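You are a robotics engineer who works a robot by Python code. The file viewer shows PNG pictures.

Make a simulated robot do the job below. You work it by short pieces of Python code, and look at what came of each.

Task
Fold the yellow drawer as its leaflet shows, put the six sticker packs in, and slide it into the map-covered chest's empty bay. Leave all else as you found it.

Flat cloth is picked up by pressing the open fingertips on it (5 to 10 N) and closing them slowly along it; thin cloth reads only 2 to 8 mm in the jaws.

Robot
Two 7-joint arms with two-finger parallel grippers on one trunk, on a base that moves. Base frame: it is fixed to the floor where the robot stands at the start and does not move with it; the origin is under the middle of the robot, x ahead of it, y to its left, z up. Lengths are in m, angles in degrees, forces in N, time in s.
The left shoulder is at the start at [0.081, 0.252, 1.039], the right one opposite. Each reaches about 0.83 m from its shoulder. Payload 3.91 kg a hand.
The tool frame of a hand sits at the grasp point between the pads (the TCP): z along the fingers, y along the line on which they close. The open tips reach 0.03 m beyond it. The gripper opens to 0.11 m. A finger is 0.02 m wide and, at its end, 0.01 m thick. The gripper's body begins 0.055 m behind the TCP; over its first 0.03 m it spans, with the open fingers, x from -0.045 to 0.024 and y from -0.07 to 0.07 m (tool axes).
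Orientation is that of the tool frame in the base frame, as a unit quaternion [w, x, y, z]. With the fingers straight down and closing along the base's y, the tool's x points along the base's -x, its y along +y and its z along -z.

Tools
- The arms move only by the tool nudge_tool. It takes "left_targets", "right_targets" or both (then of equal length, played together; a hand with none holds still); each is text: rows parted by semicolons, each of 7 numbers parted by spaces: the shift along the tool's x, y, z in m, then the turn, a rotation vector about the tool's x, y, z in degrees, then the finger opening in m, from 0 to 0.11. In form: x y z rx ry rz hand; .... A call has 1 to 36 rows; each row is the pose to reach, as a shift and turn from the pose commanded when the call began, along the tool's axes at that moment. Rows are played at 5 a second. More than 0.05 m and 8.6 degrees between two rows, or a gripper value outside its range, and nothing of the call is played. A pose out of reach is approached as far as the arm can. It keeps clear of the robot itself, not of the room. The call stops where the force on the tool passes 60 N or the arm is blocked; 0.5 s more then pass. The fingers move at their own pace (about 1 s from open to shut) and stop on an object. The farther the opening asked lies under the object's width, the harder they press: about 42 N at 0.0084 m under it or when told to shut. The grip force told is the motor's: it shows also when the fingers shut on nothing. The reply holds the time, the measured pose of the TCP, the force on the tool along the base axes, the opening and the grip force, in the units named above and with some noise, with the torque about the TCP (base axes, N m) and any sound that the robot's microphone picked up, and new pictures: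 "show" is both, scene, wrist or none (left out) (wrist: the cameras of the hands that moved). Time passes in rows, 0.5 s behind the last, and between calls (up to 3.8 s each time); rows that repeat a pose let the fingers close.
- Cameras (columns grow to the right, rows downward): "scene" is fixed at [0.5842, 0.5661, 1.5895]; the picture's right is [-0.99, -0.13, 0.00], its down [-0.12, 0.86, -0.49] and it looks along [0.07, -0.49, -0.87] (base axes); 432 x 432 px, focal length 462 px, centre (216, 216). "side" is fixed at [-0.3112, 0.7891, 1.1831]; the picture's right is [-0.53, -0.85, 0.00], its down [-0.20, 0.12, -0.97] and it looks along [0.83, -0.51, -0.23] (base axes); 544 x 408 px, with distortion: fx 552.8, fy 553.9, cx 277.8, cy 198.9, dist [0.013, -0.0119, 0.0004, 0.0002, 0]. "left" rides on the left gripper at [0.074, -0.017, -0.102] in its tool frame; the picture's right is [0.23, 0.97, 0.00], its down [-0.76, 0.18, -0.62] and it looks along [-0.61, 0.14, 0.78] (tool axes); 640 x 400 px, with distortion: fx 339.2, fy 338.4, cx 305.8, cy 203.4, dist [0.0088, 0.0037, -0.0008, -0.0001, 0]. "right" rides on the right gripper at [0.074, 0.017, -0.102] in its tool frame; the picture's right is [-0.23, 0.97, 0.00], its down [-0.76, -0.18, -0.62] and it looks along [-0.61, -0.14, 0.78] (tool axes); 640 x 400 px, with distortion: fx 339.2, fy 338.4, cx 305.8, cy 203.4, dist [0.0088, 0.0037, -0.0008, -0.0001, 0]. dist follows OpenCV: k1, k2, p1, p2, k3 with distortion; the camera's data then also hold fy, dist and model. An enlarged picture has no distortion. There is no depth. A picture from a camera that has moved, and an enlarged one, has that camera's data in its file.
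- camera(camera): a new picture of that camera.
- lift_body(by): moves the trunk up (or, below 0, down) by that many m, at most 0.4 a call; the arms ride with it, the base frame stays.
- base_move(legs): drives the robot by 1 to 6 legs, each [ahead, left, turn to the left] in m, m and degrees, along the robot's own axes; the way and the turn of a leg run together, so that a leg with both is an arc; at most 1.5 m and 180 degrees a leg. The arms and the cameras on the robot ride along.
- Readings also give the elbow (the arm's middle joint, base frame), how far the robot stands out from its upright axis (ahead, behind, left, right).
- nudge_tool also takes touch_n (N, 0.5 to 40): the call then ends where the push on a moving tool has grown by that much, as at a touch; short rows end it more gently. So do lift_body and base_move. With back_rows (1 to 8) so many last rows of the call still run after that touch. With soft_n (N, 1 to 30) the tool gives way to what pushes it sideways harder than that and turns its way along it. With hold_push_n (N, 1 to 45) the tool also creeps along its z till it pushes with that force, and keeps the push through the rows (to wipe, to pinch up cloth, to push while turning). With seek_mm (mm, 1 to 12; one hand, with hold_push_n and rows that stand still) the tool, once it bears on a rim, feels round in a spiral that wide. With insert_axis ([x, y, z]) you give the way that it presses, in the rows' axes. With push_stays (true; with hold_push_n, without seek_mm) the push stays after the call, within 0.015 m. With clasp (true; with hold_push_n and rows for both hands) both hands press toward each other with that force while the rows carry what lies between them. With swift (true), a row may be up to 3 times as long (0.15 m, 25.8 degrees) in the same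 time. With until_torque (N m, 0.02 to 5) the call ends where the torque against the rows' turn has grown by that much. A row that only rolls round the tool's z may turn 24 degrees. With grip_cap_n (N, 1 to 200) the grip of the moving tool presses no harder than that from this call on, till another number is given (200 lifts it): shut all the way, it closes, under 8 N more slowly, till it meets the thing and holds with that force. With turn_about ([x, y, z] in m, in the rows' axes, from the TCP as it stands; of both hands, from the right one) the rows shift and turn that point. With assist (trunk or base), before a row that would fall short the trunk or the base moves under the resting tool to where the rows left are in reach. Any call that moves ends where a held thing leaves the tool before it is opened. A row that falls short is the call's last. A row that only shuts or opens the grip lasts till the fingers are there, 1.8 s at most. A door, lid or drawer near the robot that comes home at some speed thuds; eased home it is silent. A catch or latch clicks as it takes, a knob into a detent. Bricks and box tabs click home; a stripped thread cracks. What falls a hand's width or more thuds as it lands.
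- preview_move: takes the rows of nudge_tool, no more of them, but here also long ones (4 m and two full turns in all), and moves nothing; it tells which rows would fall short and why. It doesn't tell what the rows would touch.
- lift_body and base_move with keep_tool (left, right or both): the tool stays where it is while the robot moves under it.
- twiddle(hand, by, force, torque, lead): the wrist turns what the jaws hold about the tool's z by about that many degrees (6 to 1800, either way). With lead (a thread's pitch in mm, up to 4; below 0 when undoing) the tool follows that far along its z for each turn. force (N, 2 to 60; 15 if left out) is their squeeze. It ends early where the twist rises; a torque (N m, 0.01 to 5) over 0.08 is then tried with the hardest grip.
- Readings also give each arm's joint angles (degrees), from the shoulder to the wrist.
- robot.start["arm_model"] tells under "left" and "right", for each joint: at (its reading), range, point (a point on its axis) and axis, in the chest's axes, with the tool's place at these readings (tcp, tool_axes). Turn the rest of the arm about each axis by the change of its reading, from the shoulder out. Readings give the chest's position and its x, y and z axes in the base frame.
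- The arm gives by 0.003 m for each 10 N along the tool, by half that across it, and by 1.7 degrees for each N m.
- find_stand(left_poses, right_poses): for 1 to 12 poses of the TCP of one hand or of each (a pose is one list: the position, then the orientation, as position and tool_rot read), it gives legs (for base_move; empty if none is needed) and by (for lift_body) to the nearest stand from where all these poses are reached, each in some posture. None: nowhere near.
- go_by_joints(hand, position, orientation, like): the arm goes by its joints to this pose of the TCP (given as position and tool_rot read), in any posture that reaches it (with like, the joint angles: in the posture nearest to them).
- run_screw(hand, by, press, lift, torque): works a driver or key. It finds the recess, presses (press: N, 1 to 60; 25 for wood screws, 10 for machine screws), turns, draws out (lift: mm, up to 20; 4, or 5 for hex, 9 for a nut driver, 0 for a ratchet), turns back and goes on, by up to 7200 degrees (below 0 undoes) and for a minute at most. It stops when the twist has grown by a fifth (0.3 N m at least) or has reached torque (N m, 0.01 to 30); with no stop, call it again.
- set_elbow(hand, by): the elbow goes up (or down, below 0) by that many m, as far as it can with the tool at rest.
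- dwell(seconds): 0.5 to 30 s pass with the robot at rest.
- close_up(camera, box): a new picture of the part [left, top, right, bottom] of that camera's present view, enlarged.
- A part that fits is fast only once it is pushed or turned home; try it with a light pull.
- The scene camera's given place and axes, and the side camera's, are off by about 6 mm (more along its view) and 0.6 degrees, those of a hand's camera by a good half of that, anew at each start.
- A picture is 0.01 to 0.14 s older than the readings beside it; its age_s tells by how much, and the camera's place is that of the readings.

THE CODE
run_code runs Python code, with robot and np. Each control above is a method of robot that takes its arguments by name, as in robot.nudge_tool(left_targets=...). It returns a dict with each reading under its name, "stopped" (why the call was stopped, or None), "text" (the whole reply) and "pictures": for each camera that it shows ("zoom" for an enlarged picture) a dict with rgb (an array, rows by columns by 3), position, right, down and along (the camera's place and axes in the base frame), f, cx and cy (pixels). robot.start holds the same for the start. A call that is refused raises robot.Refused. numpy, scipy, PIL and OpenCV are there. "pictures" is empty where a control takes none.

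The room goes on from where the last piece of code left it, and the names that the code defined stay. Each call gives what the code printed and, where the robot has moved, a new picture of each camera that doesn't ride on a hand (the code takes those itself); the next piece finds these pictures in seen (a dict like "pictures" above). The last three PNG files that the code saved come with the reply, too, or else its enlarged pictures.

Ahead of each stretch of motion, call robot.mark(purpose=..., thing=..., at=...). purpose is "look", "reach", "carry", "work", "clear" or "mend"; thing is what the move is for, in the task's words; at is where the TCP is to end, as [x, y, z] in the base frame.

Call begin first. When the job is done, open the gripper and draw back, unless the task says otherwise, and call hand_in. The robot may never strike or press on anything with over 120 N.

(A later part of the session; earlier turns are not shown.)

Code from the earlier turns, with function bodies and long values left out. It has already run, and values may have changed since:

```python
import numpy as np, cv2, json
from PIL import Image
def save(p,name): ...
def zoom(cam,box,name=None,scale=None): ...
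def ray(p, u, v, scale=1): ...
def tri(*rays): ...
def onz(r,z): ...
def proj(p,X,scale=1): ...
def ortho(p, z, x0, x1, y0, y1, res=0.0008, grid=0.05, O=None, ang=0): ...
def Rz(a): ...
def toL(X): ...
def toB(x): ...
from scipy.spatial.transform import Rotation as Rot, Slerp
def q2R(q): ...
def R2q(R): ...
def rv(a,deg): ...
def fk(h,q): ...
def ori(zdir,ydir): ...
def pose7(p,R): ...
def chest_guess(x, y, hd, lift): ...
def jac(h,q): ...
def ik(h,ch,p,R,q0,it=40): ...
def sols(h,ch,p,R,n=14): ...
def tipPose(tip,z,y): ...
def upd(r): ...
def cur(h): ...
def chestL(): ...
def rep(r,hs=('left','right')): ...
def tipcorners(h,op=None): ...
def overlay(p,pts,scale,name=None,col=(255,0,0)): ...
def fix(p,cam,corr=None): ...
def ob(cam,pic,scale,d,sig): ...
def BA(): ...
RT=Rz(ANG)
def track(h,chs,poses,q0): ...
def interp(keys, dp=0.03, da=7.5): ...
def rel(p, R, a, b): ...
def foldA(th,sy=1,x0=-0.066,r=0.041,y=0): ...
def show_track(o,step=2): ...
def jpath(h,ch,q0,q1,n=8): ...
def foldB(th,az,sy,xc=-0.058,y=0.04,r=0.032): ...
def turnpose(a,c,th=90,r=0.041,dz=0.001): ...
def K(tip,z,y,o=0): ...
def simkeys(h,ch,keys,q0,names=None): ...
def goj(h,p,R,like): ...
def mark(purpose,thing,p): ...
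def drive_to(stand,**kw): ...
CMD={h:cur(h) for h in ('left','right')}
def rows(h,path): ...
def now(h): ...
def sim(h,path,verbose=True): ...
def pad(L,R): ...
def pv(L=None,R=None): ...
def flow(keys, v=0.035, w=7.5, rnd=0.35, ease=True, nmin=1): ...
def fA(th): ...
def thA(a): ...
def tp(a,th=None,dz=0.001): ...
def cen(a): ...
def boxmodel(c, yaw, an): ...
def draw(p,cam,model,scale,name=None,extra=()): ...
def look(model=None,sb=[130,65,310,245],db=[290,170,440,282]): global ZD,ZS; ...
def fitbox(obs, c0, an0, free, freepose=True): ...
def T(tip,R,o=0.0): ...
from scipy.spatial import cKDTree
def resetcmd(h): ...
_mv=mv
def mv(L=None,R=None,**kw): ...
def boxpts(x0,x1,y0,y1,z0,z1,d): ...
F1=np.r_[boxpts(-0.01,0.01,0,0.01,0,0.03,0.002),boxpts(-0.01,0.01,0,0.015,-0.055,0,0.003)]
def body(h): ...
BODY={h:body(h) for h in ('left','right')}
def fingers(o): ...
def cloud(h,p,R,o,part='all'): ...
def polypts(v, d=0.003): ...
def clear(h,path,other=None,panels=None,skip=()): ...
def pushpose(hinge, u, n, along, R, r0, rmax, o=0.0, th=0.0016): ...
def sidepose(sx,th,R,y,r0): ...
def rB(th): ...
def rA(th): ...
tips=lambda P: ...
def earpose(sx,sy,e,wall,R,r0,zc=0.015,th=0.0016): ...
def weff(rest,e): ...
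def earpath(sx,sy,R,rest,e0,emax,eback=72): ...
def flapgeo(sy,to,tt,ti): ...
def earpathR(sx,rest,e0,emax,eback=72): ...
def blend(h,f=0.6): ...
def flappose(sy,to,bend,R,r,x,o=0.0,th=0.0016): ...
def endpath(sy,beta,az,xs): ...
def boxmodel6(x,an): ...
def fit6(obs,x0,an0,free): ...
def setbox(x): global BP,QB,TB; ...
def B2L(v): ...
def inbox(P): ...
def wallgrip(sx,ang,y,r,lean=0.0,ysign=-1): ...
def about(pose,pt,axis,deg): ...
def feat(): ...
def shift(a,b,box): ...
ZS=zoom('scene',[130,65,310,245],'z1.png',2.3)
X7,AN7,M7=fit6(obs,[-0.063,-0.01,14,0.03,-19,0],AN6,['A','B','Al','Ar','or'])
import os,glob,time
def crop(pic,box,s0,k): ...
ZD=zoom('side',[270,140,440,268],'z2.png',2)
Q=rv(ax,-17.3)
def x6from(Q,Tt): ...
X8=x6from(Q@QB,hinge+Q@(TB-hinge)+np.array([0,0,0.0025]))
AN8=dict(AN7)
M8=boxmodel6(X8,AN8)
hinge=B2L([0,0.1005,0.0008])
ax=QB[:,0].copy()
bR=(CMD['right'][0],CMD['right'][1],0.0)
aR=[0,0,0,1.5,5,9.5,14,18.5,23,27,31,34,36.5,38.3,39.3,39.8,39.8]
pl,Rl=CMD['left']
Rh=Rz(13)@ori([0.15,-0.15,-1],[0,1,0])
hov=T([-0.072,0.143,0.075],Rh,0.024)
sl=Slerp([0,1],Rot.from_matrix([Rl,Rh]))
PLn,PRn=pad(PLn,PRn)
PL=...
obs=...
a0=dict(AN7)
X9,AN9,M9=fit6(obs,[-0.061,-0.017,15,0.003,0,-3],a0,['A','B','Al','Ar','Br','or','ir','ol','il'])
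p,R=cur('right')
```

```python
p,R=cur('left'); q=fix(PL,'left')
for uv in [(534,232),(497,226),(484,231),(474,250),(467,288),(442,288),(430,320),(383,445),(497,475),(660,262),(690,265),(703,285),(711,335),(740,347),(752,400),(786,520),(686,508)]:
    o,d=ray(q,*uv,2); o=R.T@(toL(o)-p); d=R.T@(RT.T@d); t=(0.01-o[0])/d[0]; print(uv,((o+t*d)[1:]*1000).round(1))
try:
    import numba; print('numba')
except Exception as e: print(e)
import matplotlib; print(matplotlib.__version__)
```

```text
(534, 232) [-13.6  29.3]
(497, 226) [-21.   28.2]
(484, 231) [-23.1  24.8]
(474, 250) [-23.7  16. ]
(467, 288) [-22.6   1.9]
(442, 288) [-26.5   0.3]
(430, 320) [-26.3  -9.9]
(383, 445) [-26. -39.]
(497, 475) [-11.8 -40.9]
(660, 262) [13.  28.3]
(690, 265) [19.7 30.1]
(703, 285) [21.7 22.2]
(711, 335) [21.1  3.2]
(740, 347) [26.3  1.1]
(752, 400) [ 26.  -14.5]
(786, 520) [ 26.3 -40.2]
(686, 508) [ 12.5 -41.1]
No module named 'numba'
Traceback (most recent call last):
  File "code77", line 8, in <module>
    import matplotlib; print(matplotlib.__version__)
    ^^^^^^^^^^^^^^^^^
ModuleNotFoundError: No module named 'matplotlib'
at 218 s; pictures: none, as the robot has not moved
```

```python
import math
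FP=np.array([(0,-85),(0,-1.5),(1.5,0),(6.5,0),(9,-1.5),(10,-5),(10,-29),(14.3,-29.5),(14.3,-85)])/1000.  # (away from the gap, along z from the tip)
def fpolys(s,z,beta,o):
    # s,z: point midway between the tips; beta: hand leans outward; returns inner and outer finger outlines in (s,z)
    b=math.radians(beta); zd=np.array([-math.sin(b),-math.cos(b)]); out=np.array([math.cos(b),-math.sin(b)])
    return [np.array([s,z])+np.outer(sg*(o/2+FP[:,0]),out)+np.outer(FP[:,1],zd) for sg in (-1,1)]
LEN=np.array([0.0525,0.0045,0.0515])
def chain(q):
    a=np.cumsum(q); D=np.c_[np.cos(a),np.sin(a)]; return np.vstack([[0,0],np.cumsum(D*LEN[:,None],0)]),D
def rollsim(path,q0,mu=0.73,k=(0.08,0.08,0.08),stop=92,off=(0,0),sub=260,log=None):
    q=np.radians(q0).astype(float); qp=q.copy(); k=np.array(k); ye=math.radians(24); qmax=np.where(qp>0.01,qp/0.62+ye,ye); Kc=1500.; anch={}; hist=[]; Fm=0
    path=np.array(path,float); e2=np.roll(np.arange(len(FP)),-1)
    for i in range(len(path)-1):
        for j in range(sub):
            w=path[i]+(path[i+1]-path[i])*(j+1)/sub; polys=fpolys(w[0]+off[0],w[1]+off[1],w[2],w[3])
            J,D=chain(q); tau=-k*(q-qp); H=np.diag(k)+np.diag([0.25,0.06,0.06]); new={}; Ft=np.zeros(2)
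            def jac(P,b):
                M=np.zeros((2,3))
                for m in range(b+1): M[:,m]=(-(P[1]-J[m][1]),P[0]-J[m][0])
                return M
            cons=[]
            for fi,poly in enumerate(polys):
                for b in (0,2):
                    rel=poly-J[b]; t=rel@D[b]; nn=np.array([-D[b][1],D[b][0]]); dn=rel@nn
                    for v in np.nonzero((t>0)&(t<LEN[b])&(dn>-0.0008)&(dn<0.003))[0]: cons.append(((fi,b,v),poly[v],b,nn,dn[v]+0.0008,poly[v],t[v]))
                E=poly[e2]-poly; Ln=np.linalg.norm(E,axis=1); E/=Ln[:,None]; N=np.c_[E[:,1],-E[:,0]]
                if (N[0]@(poly[0]-poly.mean(0)))<0: N=-N
                for b in (0,1,2):
                    P=J[b+1]; rel=P-poly; t=(rel*E).sum(1); dn=(rel*N).sum(1); m=(t>-0.0003)&(t<Ln+0.0003)&(dn<0.0008)&(dn>-0.003)
                    if m.any():
                        v=np.nonzero(m)[0]; v=v[np.argmax(dn[v])]; cons.append(((fi,'e',b,v),P,b,N[v],0.0008-dn[v],None,t[v]))
                        cons[-1]+= (E[v],)
            for c in cons:
                key,P,b,nn,pen=c[:5]; tt=c[6]; fn=Kc*pen
                if len(c)==7: td=D[b]; sl=tt   # finger vertex slides along the card: drags it along
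                else: td=-c[7]; sl=tt
                a=anch.get(key,sl); ft=Kc*(sl-a)
                stick=abs(ft)<=mu*fn
                if not stick: ft=math.copysign(mu*fn,ft); a=sl-ft/Kc
                new[key]=a; f=nn*fn+td*ft; M=jac(P,b); tau+=M.T@f; Ft+=f; H+=Kc*M.T@M
            anch=new
            ov=q[0]-math.radians(stop)
            if ov>0: tau[0]-=20*ov; H[0,0]+=20
            # ear between the walls, floor under the tabs
            if q.sum()>math.radians(240):
                M=jac(J[3],2); g=J[3][0]-(J[1][0]*(J[3][1]/J[1][1])-0.0045)
                if g>0: tau+=-M[0]*Kc*g; tau[0]+=-Kc*g*J[3][1]*1; H+=Kc*np.outer(M[0],M[0])
            q=q+np.linalg.solve(H,tau)
            qmax=np.maximum(qmax,q); qp=np.maximum(qp,0.62*(qmax-ye)); Fm=max(Fm,np.linalg.norm(Ft))
        hist.append((np.degrees(q).round(0),Ft.round(1),polys,chain(q)[0],[c[0] for c in cons],[round(c[6]*1000) for c in cons]))
    return hist,Fm
def showsim(hist,name='a.png',cols=7):
    W=230; rows_=-(-len(hist)//cols); im=np.full((rows_*W,cols*W,3),255,np.uint8)
    for i,(q,F,polys,J,_,_) in enumerate(hist):
        tile=np.full((W,W,3),255,np.uint8); f=lambda P:np.round((np.array(P)*[1,-1]*1300+[80,W-15])*16).astype(np.int32)
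        cv2.polylines(tile,[f([(-0.07,0),(0,0)]),f([(-0.07,0.052),(-0.002,0.052),(-0.002,0)])],False,(170,170,170),1,cv2.LINE_AA,4)
        cv2.polylines(tile,[f(J)],False,(200,140,0),2,cv2.LINE_AA,4)
        cv2.polylines(tile,[f(p) for p in polys],True,(0,110,0),1,cv2.LINE_AA,4)
        cv2.putText(tile,'%d %s %s'%(i+1,q.astype(int),F),(2,12),0,0.36,(0,0,0),1,cv2.LINE_AA); tile[:,0]=0; tile[0]=0
        im[(i//cols)*W:(i//cols+1)*W,(i%cols)*W:(i%cols+1)*W]=tile
    Image.fromarray(im).save(name)
def bytip(si,z,beta,o):
    # si,z: the pad-side corner of the inner finger's tip
    b=math.radians(beta); return (si+o/2*math.cos(b),z-o/2*math.sin(b),beta,o)
P1=[bytip(*a) for a in [(0.100,0.030,12,0),(0.090,0.036,12,0),(0.080,0.047,12,0),(0.068,0.059,12,0),(0.055,0.068,12,0),(0.041,0.074,12,0),(0.026,0.077,11,0),(0.012,0.077,10,0.0),(0.000,0.075,9,0.01),(-0.010,0.071,8,0.022),(-0.018,0.065,7,0.032),(-0.025,0.057,6,0.038),(-0.029,0.047,5,0.039),(-0.029,0.037,4,0.036),(-0.025,0.029,3,0.029),(-0.019,0.024,2,0.021),(-0.012,0.021,1,0.013),(-0.008,0.019,0,0.0085),(-0.0055,0.017,0,0.006)]]
t0=time.time(); h,Fm=rollsim(P1,[15.6,16,26]); print(time.time()-t0,Fm); showsim(h)
for x in h: print(x[0],x[1],x[4],x[5])
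```

```text
3.5513336658477783 2.7069830597707396
[16. 16. 26.] [0. 0.] [] []
[20. 18. 28.] [-0.1  0.1] [(0, 'e', 2, np.int64(5))] [14]
[27. 21. 30.] [-0.2  0.3] [(0, 2, np.int64(5)), (0, 'e', 2, np.int64(5))] [40, 11]
[34. 24. 33.] [-0.3  0.2] [(0, 2, np.int64(5))] [42]
[41. 27. 36.] [-0.5  0.2] [(0, 2, np.int64(4))] [40]
[48. 31. 39.] [-0.6  0.1] [(0, 2, np.int64(4))] [41]
[55. 33. 41.] [-0.7 -0. ] [(0, 2, np.int64(4))] [42]
[62. 36. 43.] [-0.8 -0.2] [(0, 2, np.int64(3)), (0, 2, np.int64(4))] [39, 42]
[68. 38. 46.] [-0.8 -0.4] [(0, 2, np.int64(3))] [39]
[73. 42. 49.] [-0.7 -0.7] [(0, 2, np.int64(3))] [39]
[78. 46. 53.] [-0.7 -1.1] [(0, 2, np.int64(2)), (0, 2, np.int64(3))] [35, 40]
[83. 54. 57.] [-0.5 -1.4] [(0, 2, np.int64(2))] [35]
[82. 65. 60.] [-0.3 -1.7] [(0, 2, np.int64(1)), (0, 2, np.int64(2))] [36, 38]
[84. 70. 69.] [-0.3 -2.1] [(0, 2, np.int64(1)), (0, 2, np.int64(2)), (1, 'e', 0, np.int64(0))] [36, 38, 60]
[86. 71. 80.] [-0.6 -1.9] [(0, 2, np.int64(1)), (0, 2, np.int64(2)), (1, 0, np.int64(1)), (1, 'e', 0, np.int64(0))] [34, 36, 25, 56]
[88. 76. 89.] [-0.7 -1.4] [(0, 2, np.int64(1)), (0, 2, np.int64(2)), (1, 0, np.int64(1)), (1, 'e', 0, np.int64(0))] [33, 35, 22, 53]
[89. 82. 90.] [-0.7 -1.5] [(0, 2, np.int64(1)), (0, 2, np.int64(2)), (1, 0, np.int64(1)), (1, 'e', 0, np.int64(0))] [33, 35, 21, 52]
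[89. 90. 87.] [-0.6 -2.6] [(0, 2, np.int64(1)), (1, 0, np.int64(1)), (1, 'e', 0, np.int64(0))] [34, 19, 50]
at 218 s; pictures: a.png
```

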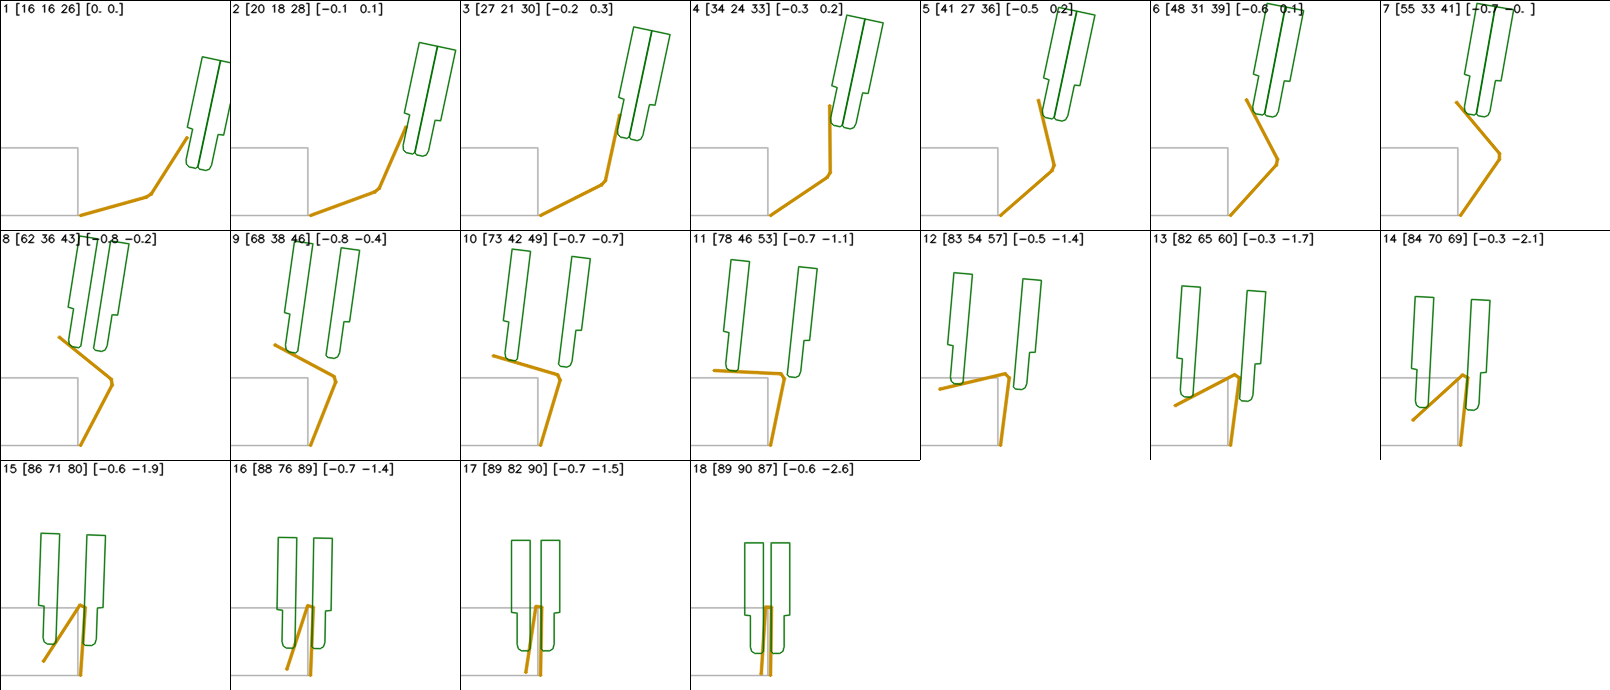

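```python
def place(to,tt,ti,r,beta,o,gap=0.0):
    J,D=chain(np.radians([to,tt,ti])); u=D[2]; n=np.array([-u[1],u[0]])
    P=fpolys(0,0,beta,o)[0]; tipv=P[1:6]; v=tipv[np.argmax(tipv@n)]
    dense=np.vstack([P[i]+np.outer(np.linspace(0,1,30),P[(i+1)%len(P)]-P[i]) for i in range(len(P))])-v
    m=dense@u+r<=LEN[2]; offn=(dense[m]@n).max()+0.0008+gap
    c=J[2]+u*r-n*offn-v; return (c[0],c[1],beta,o)
def tail(b=(8,5,3,1.5,0.5,0,0)):
    return [bytip(si,z,be,o) for (si,z,o),be in zip([(-0.032,0.045,0.039),(-0.030,0.036,0.0345),(-0.025,0.029,0.0275),(-0.019,0.0245,0.0205),(-0.0125,0.0215,0.0135),(-0.008,0.019,0.009),(-0.0055,0.017,0.0063)],b)]
PLft=[place(16,16,26,0.018,25,0,0.012),place(16,16,26,0.018,25,0),place(29,18,28,0.015,25,0),place(44,21,31,0.014,24,0),place(59,24,34,0.015,22,0),place(74,28,37,0.017,20,0.004),place(86,32,40,0.021,17,0.016),place(91,38,44,0.026,14,0.029),place(91,46,50,0.030,11,0.038)]+tail()
PRgt=[place(56,0,0,0.028,8,0,0.012),place(56,0,0,0.028,8,0),place(63,3,3,0.026,8,0),place(70,7,7,0.024,9,0),place(77,11,11,0.022,10,0),place(84,15,15,0.021,11,0),place(90,21,21,0.022,12,0.008),place(91,30,30,0.024,12,0.02),place(91,39,39,0.027,12,0.031),place(91,48,48,0.030,11,0.038)]+tail()
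for nm,P,q0 in (('a.png',PLft,[15.6,16,26]),('b.png',PRgt,[55,0,0])):
    print((np.array(P)*[1000,1000,1,1000]).round(1).tolist())
    h,Fm=rollsim(P,q0); showsim(h,nm,8); print('Fmax',Fm)
    for off in [(0.002,0),(-0.002,0),(0,0.002),(0,-0.002)]:
        h,Fm=rollsim(P,q0,off=off,sub=200); print(off,round(Fm,1),[int(x[0][0]) for x in h],[int(x[0][1]+x[0][2]) for x in h])
```

```text
[[88.8, 12.1, 25.0, 0.0], [78.6, 18.5, 25.0, 0.0], [60.6, 34.3, 25.0, 0.0], [46.6, 49.5, 24.0, 0.0], [29.3, 58.4, 22.0, 0.0], [9.2, 63.7, 20.0, 4.0], [-3.8, 60.7, 17.0, 16.0], [-13.9, 56.1, 14.0, 29.0], [-14.0, 48.8, 11.0, 38.0], [-12.7, 42.3, 8.0, 39.0], [-12.8, 34.5, 5.0, 34.5], [-11.3, 28.3, 3.0, 27.5], [-8.8, 24.2, 1.5, 20.5], [-5.8, 21.4, 0.5, 13.5], [-3.5, 19.0, 0.0, 9.0], [-2.3, 17.0, 0.0, 6.3]]
Fmax 2.877821382088343
(0.002, 0) 2.6 [16, 25, 41, 56, 72, 86, 92, 92, 92, 89, 84, 84, 85, 86, 86] [42, 51, 54, 60, 65, 69, 78, 94, 108, 126, 141, 153, 165, 174, 179]
(-0.002, 0) 4.0 [16, 27, 45, 60, 75, 86, 92, 92, 92, 91, 89, 90, 91, 91, 92] [44, 58, 54, 59, 65, 72, 80, 94, 106, 122, 137, 148, 162, 170, 175]
(0, 0.002) 2.8 [16, 26, 42, 56, 71, 82, 88, 92, 92, 92, 86, 87, 88, 88, 89] [44, 55, 55, 62, 67, 73, 81, 90, 103, 121, 136, 149, 162, 171, 177]
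(0, -0.002) 2.9 [16, 26, 44, 60, 77, 91, 92, 92, 92, 88, 86, 87, 88, 88, 89] [42, 54, 52, 57, 61, 66, 84, 97, 111, 128, 140, 153, 164, 173, 177]
[[80.2, 48.3, 8.0, 0.0], [70.2, 55.0, 8.0, 0.0], [54.4, 64.9, 8.0, 0.0], [34.4, 70.7, 9.0, 0.0], [17.9, 74.5, 10.0, 0.0], [5.5, 73.0, 11.0, 0.0], [-3.3, 69.4, 12.0, 8.0], [-7.7, 65.3, 12.0, 20.0], [-13.5, 58.3, 12.0, 31.0], [-14.1, 48.7, 11.0, 38.0], [-12.7, 42.3, 8.0, 39.0], [-12.8, 34.5, 5.0, 34.5], [-11.3, 28.3, 3.0, 27.5], [-8.8, 24.2, 1.5, 20.5], [-5.8, 21.4, 0.5, 13.5], [-3.5, 19.0, 0.0, 9.0], [-2.3, 17.0, 0.0, 6.3]]
Fmax 2.7632506560983714
(0.002, 0) 2.7 [55, 62, 69, 79, 84, 91, 92, 92, 92, 92, 92, 86, 85, 86, 86, 87] [0, 6, 13, 12, 24, 32, 52, 74, 93, 108, 126, 141, 153, 166, 175, 179]
(-0.002, 0) 3.7 [57, 63, 71, 81, 86, 92, 92, 92, 92, 92, 92, 91, 90, 91, 91, 92] [2, 8, 13, 15, 26, 38, 57, 75, 92, 105, 122, 136, 148, 161, 171, 175]
(0, 0.002) 3.0 [56, 63, 70, 79, 84, 91, 92, 92, 92, 92, 92, 90, 88, 88, 89, 89] [2, 7, 13, 15, 26, 34, 52, 71, 89, 102, 120, 136, 149, 163, 172, 176]
(0, -0.002) 2.6 [56, 62, 70, 80, 86, 92, 92, 92, 92, 92, 92, 87, 88, 88, 89, 89] [0, 7, 13, 13, 24, 37, 59, 78, 96, 110, 126, 140, 152, 165, 173, 177]
at 218 s; pictures: a.png, b.png
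```

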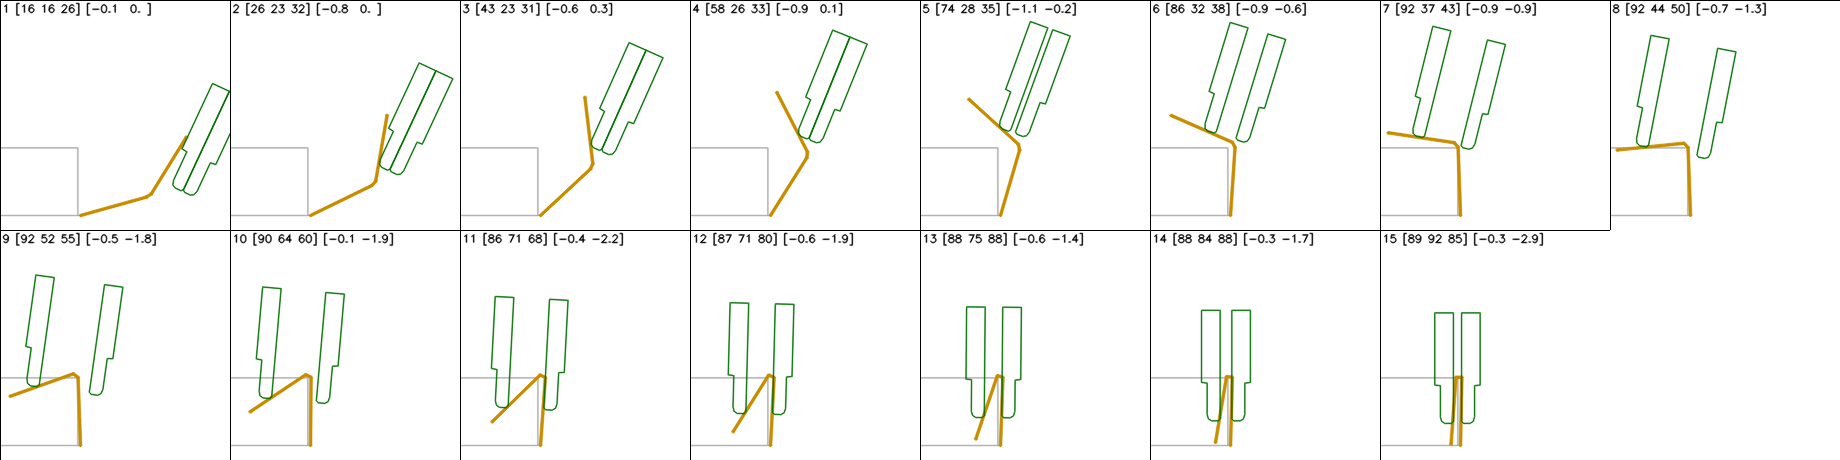

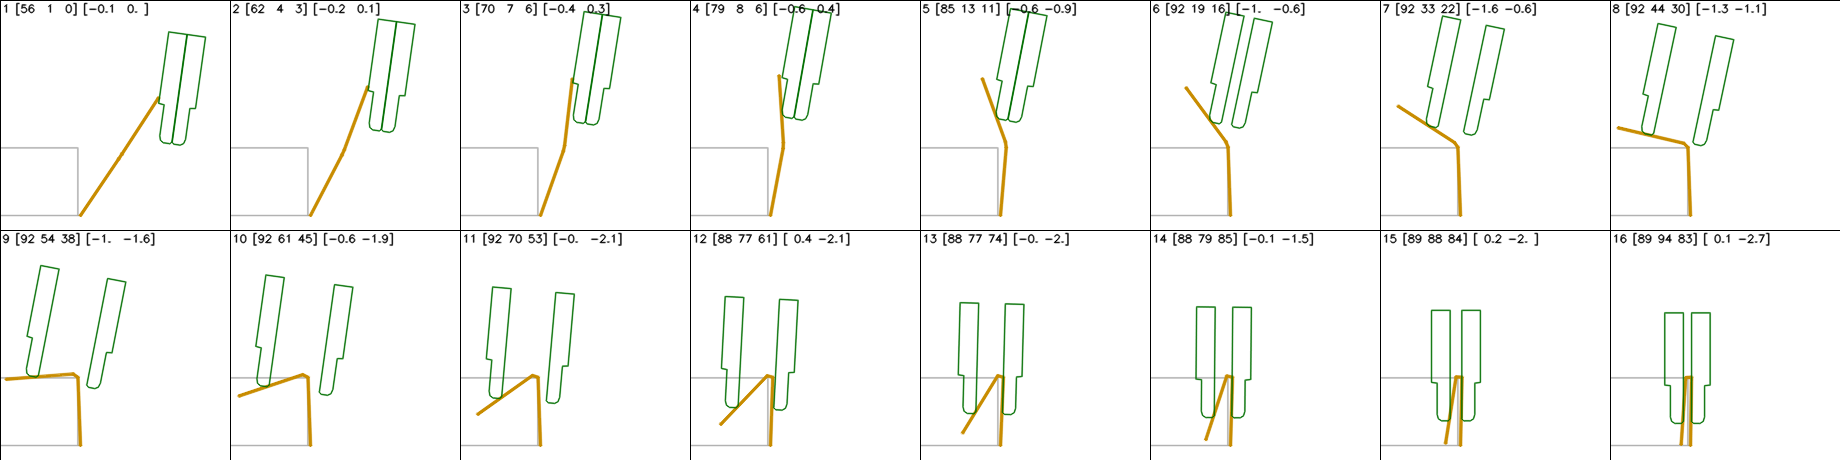

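```python
def wallframe(x,ang,sx=-1):
    Q=Rz(x[2])@Rot.from_euler('xy',x[4:6],degrees=True).as_matrix(); Tt=np.array([x[0],x[1],x[3]])
    return Q@np.array([sx*0.0655,0,0.0016])+Tt, Q@rv(np.array([0,1.,0]),-sx*ang)
def handfor(x,ang,rel,sx=-1):
    o,W=wallframe(x,ang,sx); return (o+W@rel[0],W@rel[1],0.0)
o,W=wallframe(X9,73.1); pm,Rm=cur('right'); relB=(W.T@(pm-o),W.T@Rm)
XT=np.array([-0.025,0.02,0,-0.0004,0,0])
lift=np.array([0,0,0,0.002,0,0])
kR=[now('right'),handfor(np.array([-0.060,-0.014,14.5,0.003,0,0]),77,relB),handfor(XT+lift,90,relB),handfor(XT,91,relB)]
PRn=flow(kR,v=0.012,w=3)
def rollpose(sy,w,x=0.0,ysign=1):
    s,z,beta,o=w; b=np.radians(beta); R=QB@ori([0,-sy*np.sin(b),-np.cos(b)],[0,ysign,0])
    return T(B2L([x,sy*(0.1005+s),0.0012+z]),R,o)
setbox(XT); ANT=dict(AN9); ANT['B']=91; MT=boxmodel6(XT,ANT)
pre=rollpose(1,(0.118,0.052,25,0.0))
pl,Rl=CMD['left']; sl=Slerp([0,1],Rot.from_matrix([Rl,pre[1]]))
PLn=flow([now('left'),T([-0.045,0.215,0.088],sl(0.6).as_matrix(),0.0),pre],v=0.02,w=5)
for i,P in enumerate(PLn): PLn[i]=(P[0],P[1],0.0)
print(len(PLn),len(PRn)); PLn,PRn=pad(PLn,PRn)
print(PRn[-1][0],PRn[-1][1].round(2))
clear('left',PLn,other=PRn[-1],panels=MT)
allL=[rollpose(1,w) for w in PLft]; ot=cKDTree(cloud('right',*PRn[-1])); print([round(float(ot.query(cloud('left',*a)[::3])[0].min()),3) for a in allL])
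sim('left',PLn+allL); ok=pv(PLn,PRn)
```

```text
8 11
[-0.0929 -0.0238  0.0506] [[-0.   -1.   -0.02]
 [-0.99  0.   -0.15]
 [ 0.15  0.01 -0.99]]
clearance {'hand': 0.028, 'table': 0.049, 'B': 0.03, 'Bl': 0.028, 'il': 0.02}
[0.15, 0.139, 0.119, 0.099, 0.077, 0.054, 0.036, 0.024, 0.023, 0.023, 0.018, 0.01, 0.008, 0.01, 0.012, 0.013]
sim left 27 rows; end q [  47.   -9.  -35.   69.   14. -103.   59.] maxerr 0.0002 elbow y min 0.375 wrist y min 0.117 end elbow [-0.19  0.38  0.2 ]
sim left 11 rows; end q [  25.    9.  -17.  107.   33. -100.   49.] maxerr 0.0000 elbow y min 0.424 wrist y min 0.182 end elbow [-0.24  0.52  0.13]
sim right 11 rows; end q [  47.   15.  -45.   87.   27. -107.  -71.] maxerr 0.0001 elbow y min -0.153 wrist y min -0.062 end elbow [-0.38 -0.09  0.19]
preview: every row is in reach
at 218 s; pictures: scene, side
```

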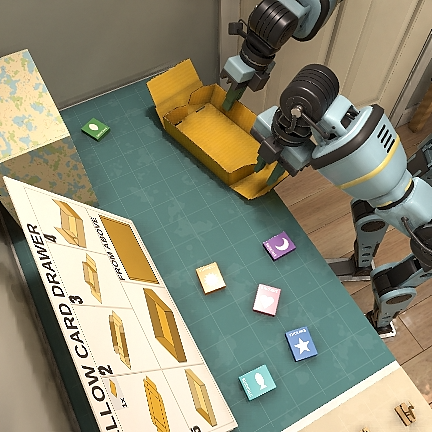

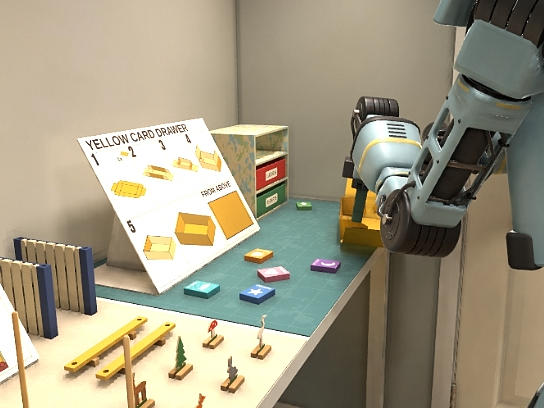

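```python
CR=cloud('right',*PRn[-1]); ot=cKDTree(CR)
for x in (0,0.01,0.02,0.03):
    out=[]
    for w in PLft[7:]:
        P=cloud('left',*rollpose(1,w,x)); d,i=ot.query(P); k=d.argmin(); out.append((round(float(d[k]),3)))
    print(x,out,inbox(P[k]).round(3),inbox(CR[i[k]]).round(3))
B=BODY['left']
for z0 in np.arange(-0.06,-0.32,-0.02):
    m=(B[:,2]<=z0+0.005)&(B[:,2]>z0-0.015)
    if m.any(): print(round(z0,2),B[m].min(0)[:2].round(3),B[m].max(0)[:2].round(3))
```

```text
0 [0.024, 0.023, 0.023, 0.018, 0.01, 0.008, 0.01, 0.012, 0.011] [-0.033  0.047  0.248] [-0.036  0.04   0.24 ]
0.01 [0.03, 0.03, 0.028, 0.021, 0.016, 0.014, 0.016, 0.017, 0.017] [-0.023  0.047  0.248] [-0.036  0.04   0.24 ]
0.02 [0.035, 0.035, 0.032, 0.027, 0.022, 0.02, 0.021, 0.021, 0.021] [-0.013  0.047  0.248] [-0.02   0.027  0.242]
0.03 [0.041, 0.038, 0.032, 0.027, 0.027, 0.025, 0.026, 0.026, 0.026] [-0.003  0.047  0.248] [-0.02   0.027  0.242]
-0.06 [-0.046 -0.07 ] [0.024 0.07 ]
-0.08 [-0.046 -0.07 ] [0.104 0.07 ]
-0.1 [-0.046 -0.07 ] [0.104 0.07 ]
-0.12 [-0.046 -0.045] [0.104 0.045]
-0.14 [-0.045 -0.045] [0.104 0.045]
-0.16 [-0.054 -0.054] [0.054 0.054]
-0.18 [-0.06  -0.061] [0.061 0.061]
-0.2 [-0.06  -0.061] [0.061 0.061]
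-0.22 [-0.054 -0.054] [0.054 0.054]
-0.24 [-0.041 -0.042] [0.042 0.042]
at 218 s; pictures: none, as the robot has not moved
```

```python
XR=0.018
pre=rollpose(1,(0.118,0.052,25,0.0),XR)
PLn=flow([now('left'),T([-0.035,0.215,0.09],sl(0.6).as_matrix(),0.0),pre],v=0.018,w=5)
PLn=[(P[0],P[1],0.0) for P in PLn]
mark('carry','yellow drawer',PRn[-1][0]); r=_mv(PLn,PRn)
r=upd(robot.camera(camera='left')); PL=r['pictures']['left']; draw(PL,'left',MT,2,'l.png')
look(MT,sb=[120,85,300,265],db=[260,175,430,303])
```

```text
left off by [-0.8  1.3  0.4] mm 0.5 deg
right off by [ 1.2 -2.9  0.2] mm 1.64 deg
t 221.6 stopped: None
left tcp [-0.0078  0.2525  0.0804] tip [-0.0077  0.2397  0.0532] z [ 0.004 -0.424 -0.906] y [-0.008  0.906 -0.424] 
    F [-0.7 -0.2  0.2] T [-0.    0.01 -0.04] open 0.0 grip 32.0 elbow [-0.227  0.516  0.137] q [27.3, 8.9, -15.1, 104.0, 33.0, -99.7, 47.5]
right tcp [-0.0917 -0.0267  0.0508] tip [-0.0922 -0.0313  0.0212] z [-0.017 -0.153 -0.988] y [-0.999 -0.024  0.021] 
    F [-0.3 -1.1  2.1] T [ 0.15 -0.07 -0.03] open 0.001 grip 41.9 elbow [-0.381 -0.092  0.197] q [47.2, 15.9, -45.8, 86.7, 28.2, -106.4, -72.2]
  | left joints allow a turn about the tool's z of: [250.0, -70.0]
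  | right joints allow a turn about the tool's z of: [160.0, -120.0]
at 222 s; pictures: scene, side, l.png, z1.png, z2.png
```

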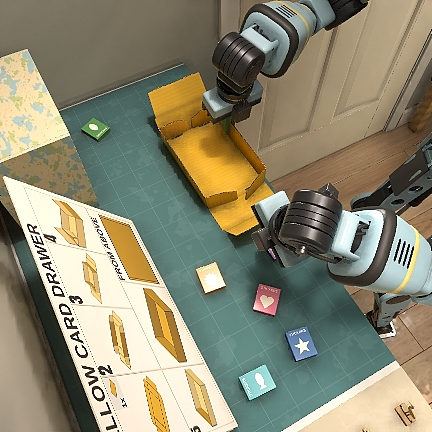

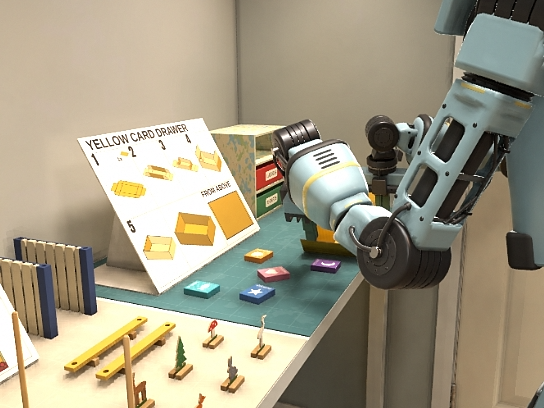

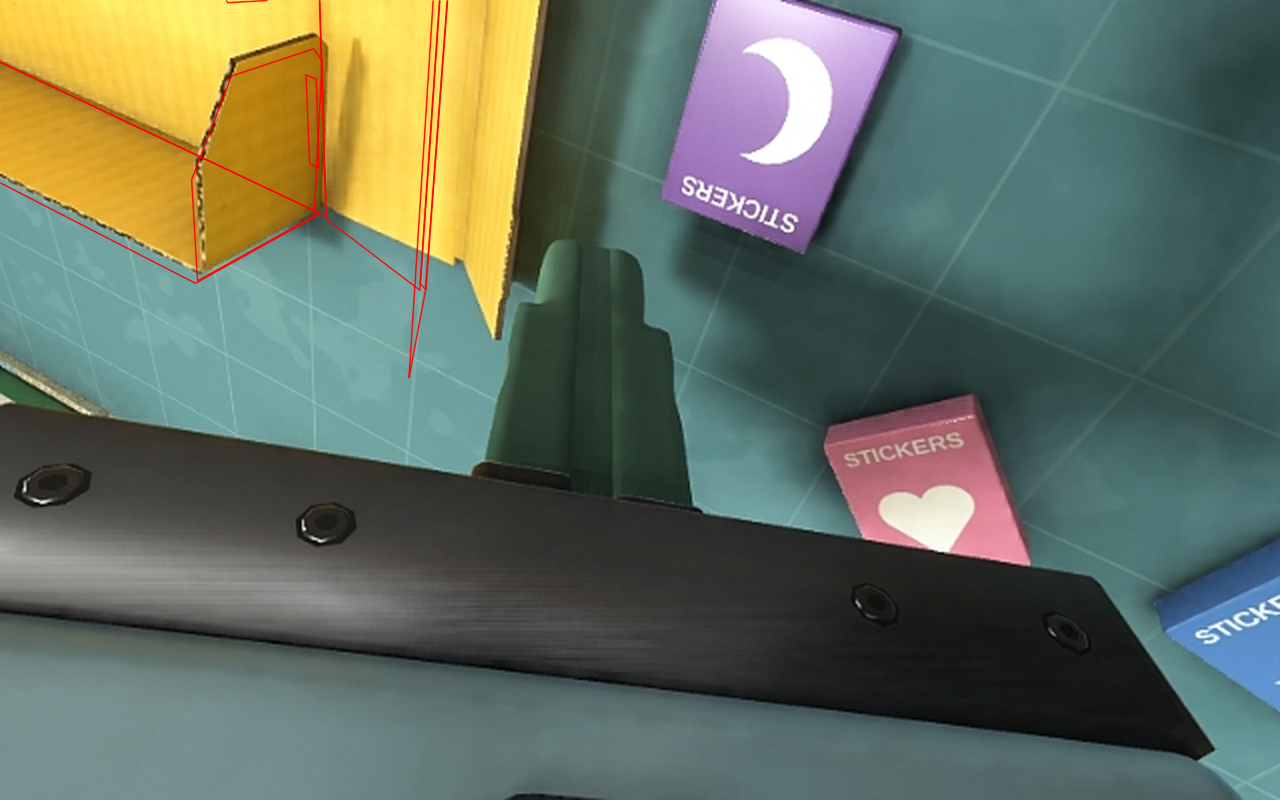

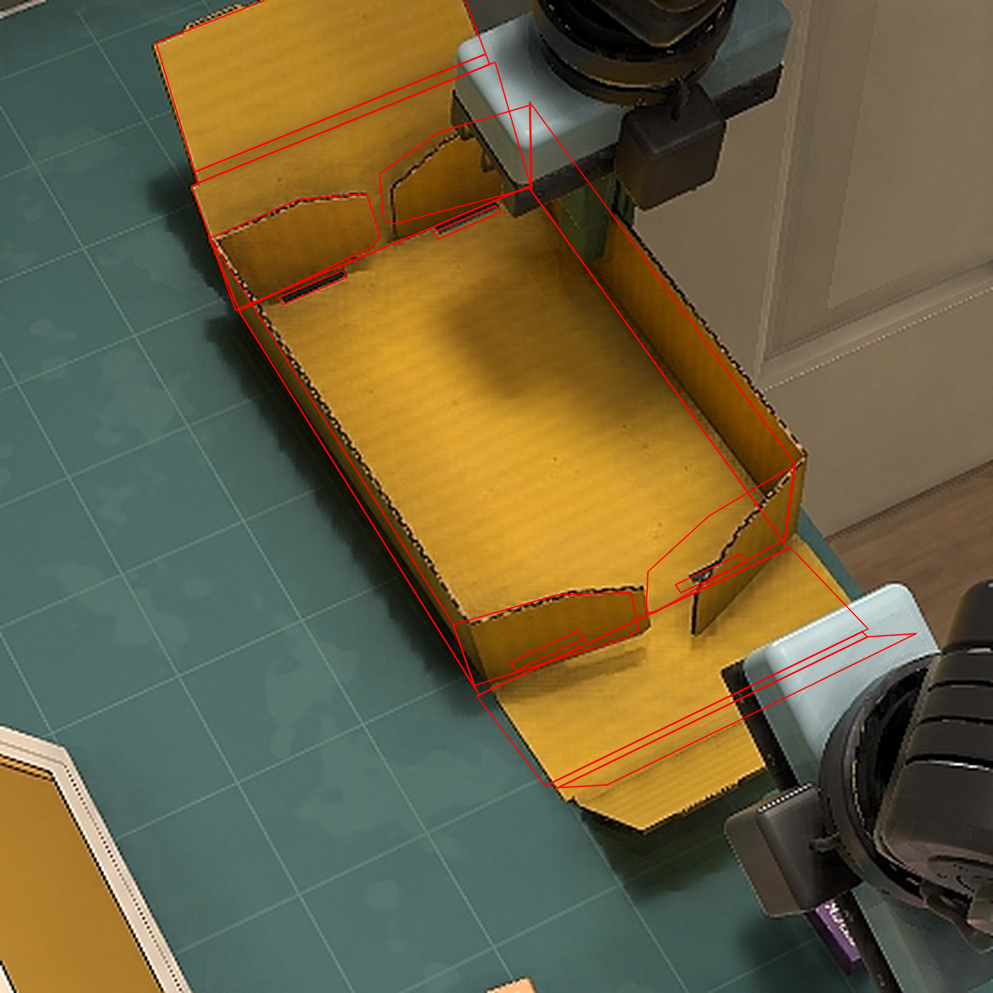

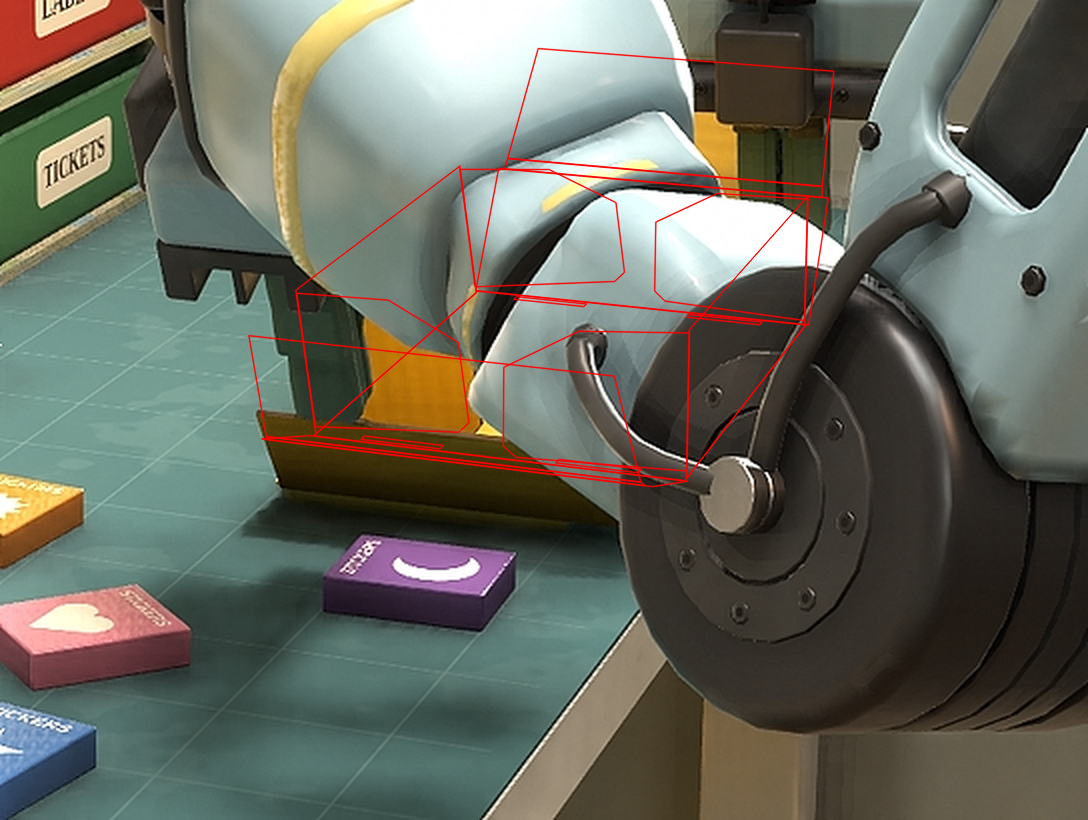

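```python
obs=[('scene',ZS,2.3,'A',1,(471,622)),('scene',ZS,2.3,'A',2,(215,238)),('scene',ZS,2.3,'A',0,(488,686)),('scene',ZS,2.3,'B',1,(805,457)),('scene',ZS,2.3,'B',0,(797,540)),
('scene',ZS,2.3,'Al',3,(642,588)),('scene',ZS,2.3,'Ar',3,(366,194)),('scene',ZS,2.3,'Br',3,(393,188)),('scene',ZS,2.3,'Bl',3,(696,592)),('scene',ZS,2.3,'Bl',2,(694,633)),
('scene',ZS,2.3,'slot-1-1',0,(439,235)),('scene',ZS,2.3,'slot1-1',1,(283,303)),('scene',ZS,2.3,'or',1,(192,187)),('scene',ZS,2.3,'ir',1,(154,45)),('scene',ZS,2.3,'ol',1,(566,799)),('scene',ZS,2.3,'il',1,(644,831)),
('side',ZD,2,'il',1,(258,412)),('side',ZD,2,'ol',1,(277,486)),
('left',PL,2,'A',1,(203,274)),('left',PL,2,'ol',1,(453,264)),('left',PL,2,'il',1,(496,339)),('left',PL,2,'Al',3,(232,60))]
a0=dict(ANT); a0.update(ol=4,Bl=62)
XA,ANA,MA=fit6(obs,XT,a0,['A','B','Al','Ar','Bl','Br','or','ir','ol','il'])
draw(ZS,'scene',MA,2.3,'z1.png'); draw(PL,'left',MA,2,'l.png')
```

```text
x [-0.0282  0.0194  1.3698 -0.0014 -0.4061 -0.1175] {'A': 80.9, 'B': 89.5, 'Al': 76.6, 'Ar': 93.3, 'Bl': 70.1, 'Br': 89.5, 'ol': 2.1, 'tl': 16.0, 'il': 28.3, 'or': 55.4, 'tr': 3.0, 'ir': -8.0} res [-2.  1. -3. -0.  2.  1.  3. -2. -4. -4.  3. -0.  2. -1. -0.  0.  0.  1. -3.  2. -1.  1.  2.  2.  0. -0.  0. -1. -1.  3. -1.  1.  1.  0.  0. -2. -1.
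 -2.  0. -1. -0. -1.  0. -3.]
at 222 s; pictures: z1.png, l.png
```

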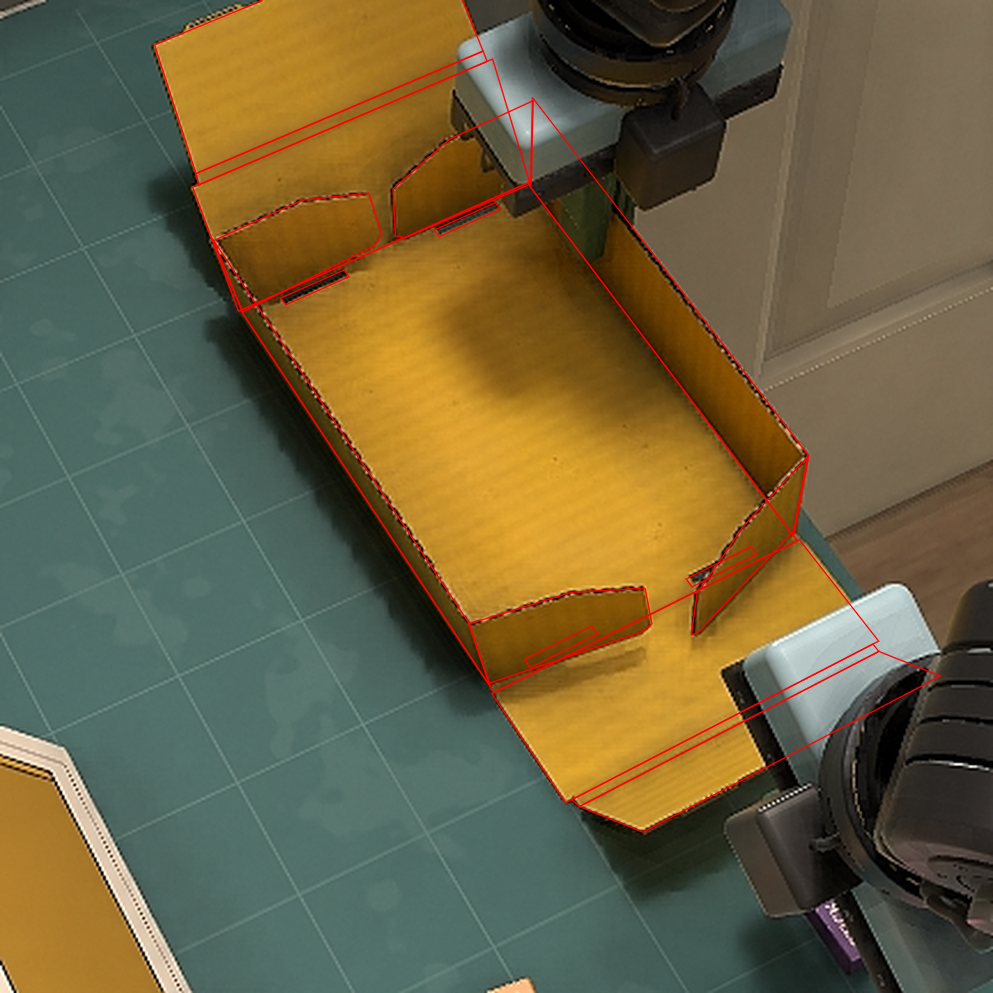

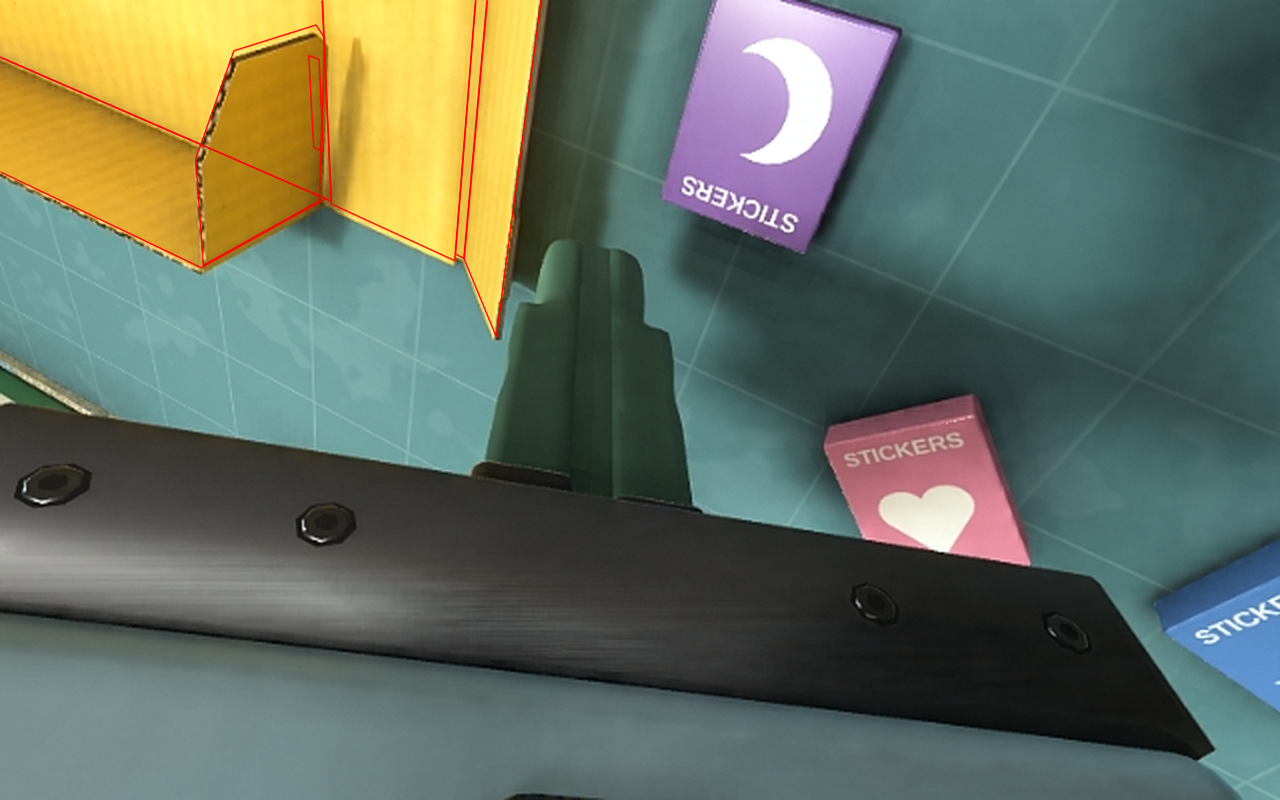

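```python
XA2=np.array([XA[0],XA[1],XA[2],-0.0004,0,0]); setbox(XA2)
PLft=[(0.118,0.052,25,0),(0.098,0.028,33,0),place(2,16,28,0.019,37,0,0.003),place(14,18,29,0.016,36,0),place(28,20,31,0.014,33,0),place(43,22,33,0.014,29,0),place(58,25,35,0.015,25,0),place(73,28,38,0.017,21,0.004),place(85,32,41,0.021,17,0.016),place(91,38,44,0.026,14,0.029),place(91,46,50,0.030,11,0.038)]+tail()
Bang=[89.5,80,70,68,68,68,70,77,86,90.5,91,91,91,91,91,91,91,91]
h,Fm=rollsim(PLft,[2,16,28]); showsim(h,'a.png',8); print(Fm,(np.array(PLft)*[1000,1000,1,1000]).round(1).tolist())
def subdiv(W,n):
    W=np.array(W,float); t=np.r_[0,np.cumsum(n)]; from scipy.interpolate import PchipInterpolator as PC
    return PC(t,W,axis=0)(np.arange(1,t[-1]+1))
def quant(os,o0,step=0.0032):
    out=[]; c=o0
    for i,o in enumerate(os):
        if abs(o-c)>=step: c=o
        out.append(c)
    return out
resetcmd('right'); o,W=wallframe(XA2,89.5+0*1); pm,Rm=cur('right')
Bnow=90-np.degrees(np.arcsin(-(QB.T@Rm[:,1])[2])); print('B from hand',Bnow)
o,W=wallframe(XA2,Bnow); relB=(W.T@(CMD['right'][0]-o),W.T@Rm); Bang[0]=Bnow
NS=[3,3,2,2,2,2,2,3,2,2,2,2]
S=subdiv(np.c_[PLft,Bang][:13],NS); S[:,3]=quant(S[:,3],0)
PLn=[rollpose(1,w[:4],XR) for w in S]; PRn=[handfor(XA2,w[4],relB) for w in S]
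print(len(S),(S[:,3]*1000).round(1))
print([round(float(cKDTree(cloud('right',*b)).query(cloud('left',*a)[::2])[0].min()),3) for a,b in zip(PLn,PRn)], min(cloud('left',*a)[:,2].min() for a in PLn))
ok=pv(PLn,PRn)
```

```text
2.877943612705262 [[118.0, 52.0, 25.0, 0.0], [98.0, 28.0, 33.0, 0.0], [83.5, -1.4, 37.0, 0.0], [69.5, 18.1, 36.0, 0.0], [59.6, 35.4, 33.0, 0.0], [46.3, 48.2, 29.0, 0.0], [29.6, 57.4, 25.0, 0.0], [10.1, 63.3, 21.0, 4.0], [-2.8, 60.7, 17.0, 16.0], [-13.9, 56.1, 14.0, 29.0], [-14.0, 48.8, 11.0, 38.0], [-12.7, 42.3, 8.0, 39.0], [-12.8, 34.5, 5.0, 34.5], [-11.3, 28.3, 3.0, 27.5], [-8.8, 24.2, 1.5, 20.5], [-5.8, 21.4, 0.5, 13.5], [-3.5, 19.0, 0.0, 9.0], [-2.3, 17.0, 0.0, 6.3]]
B from hand 91.20211397028157
27 [ 0.   0.   0.   0.   0.   0.   0.   0.   0.   0.   0.   0.   0.   0.   0.   4.   4.  11.2 16.  22.4 29.  34.6 38.  38.  38.  38.  34.5]
[0.173, 0.179, 0.184, 0.187, 0.19, 0.189, 0.183, 0.177, 0.171, 0.164, 0.155, 0.144, 0.133, 0.119, 0.101, 0.084, 0.075, 0.069, 0.057, 0.043, 0.035, 0.034, 0.032, 0.031, 0.031, 0.031, 0.029] -0.006665868101740614
sim left 27 rows; end q [  47.   -9.  -32.   70.   15. -102.   58.] maxerr 0.0003 elbow y min 0.376 wrist y min 0.127 end elbow [-0.19  0.38  0.2 ]
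sim right 27 rows; end q [  47.   16.  -46.   87.   28. -106.  -72.] maxerr 0.0002 elbow y min -0.117 wrist y min 0.000 end elbow [-0.38 -0.09  0.2 ]
preview: every row is in reach
at 222 s; pictures: scene, side, a.png
```

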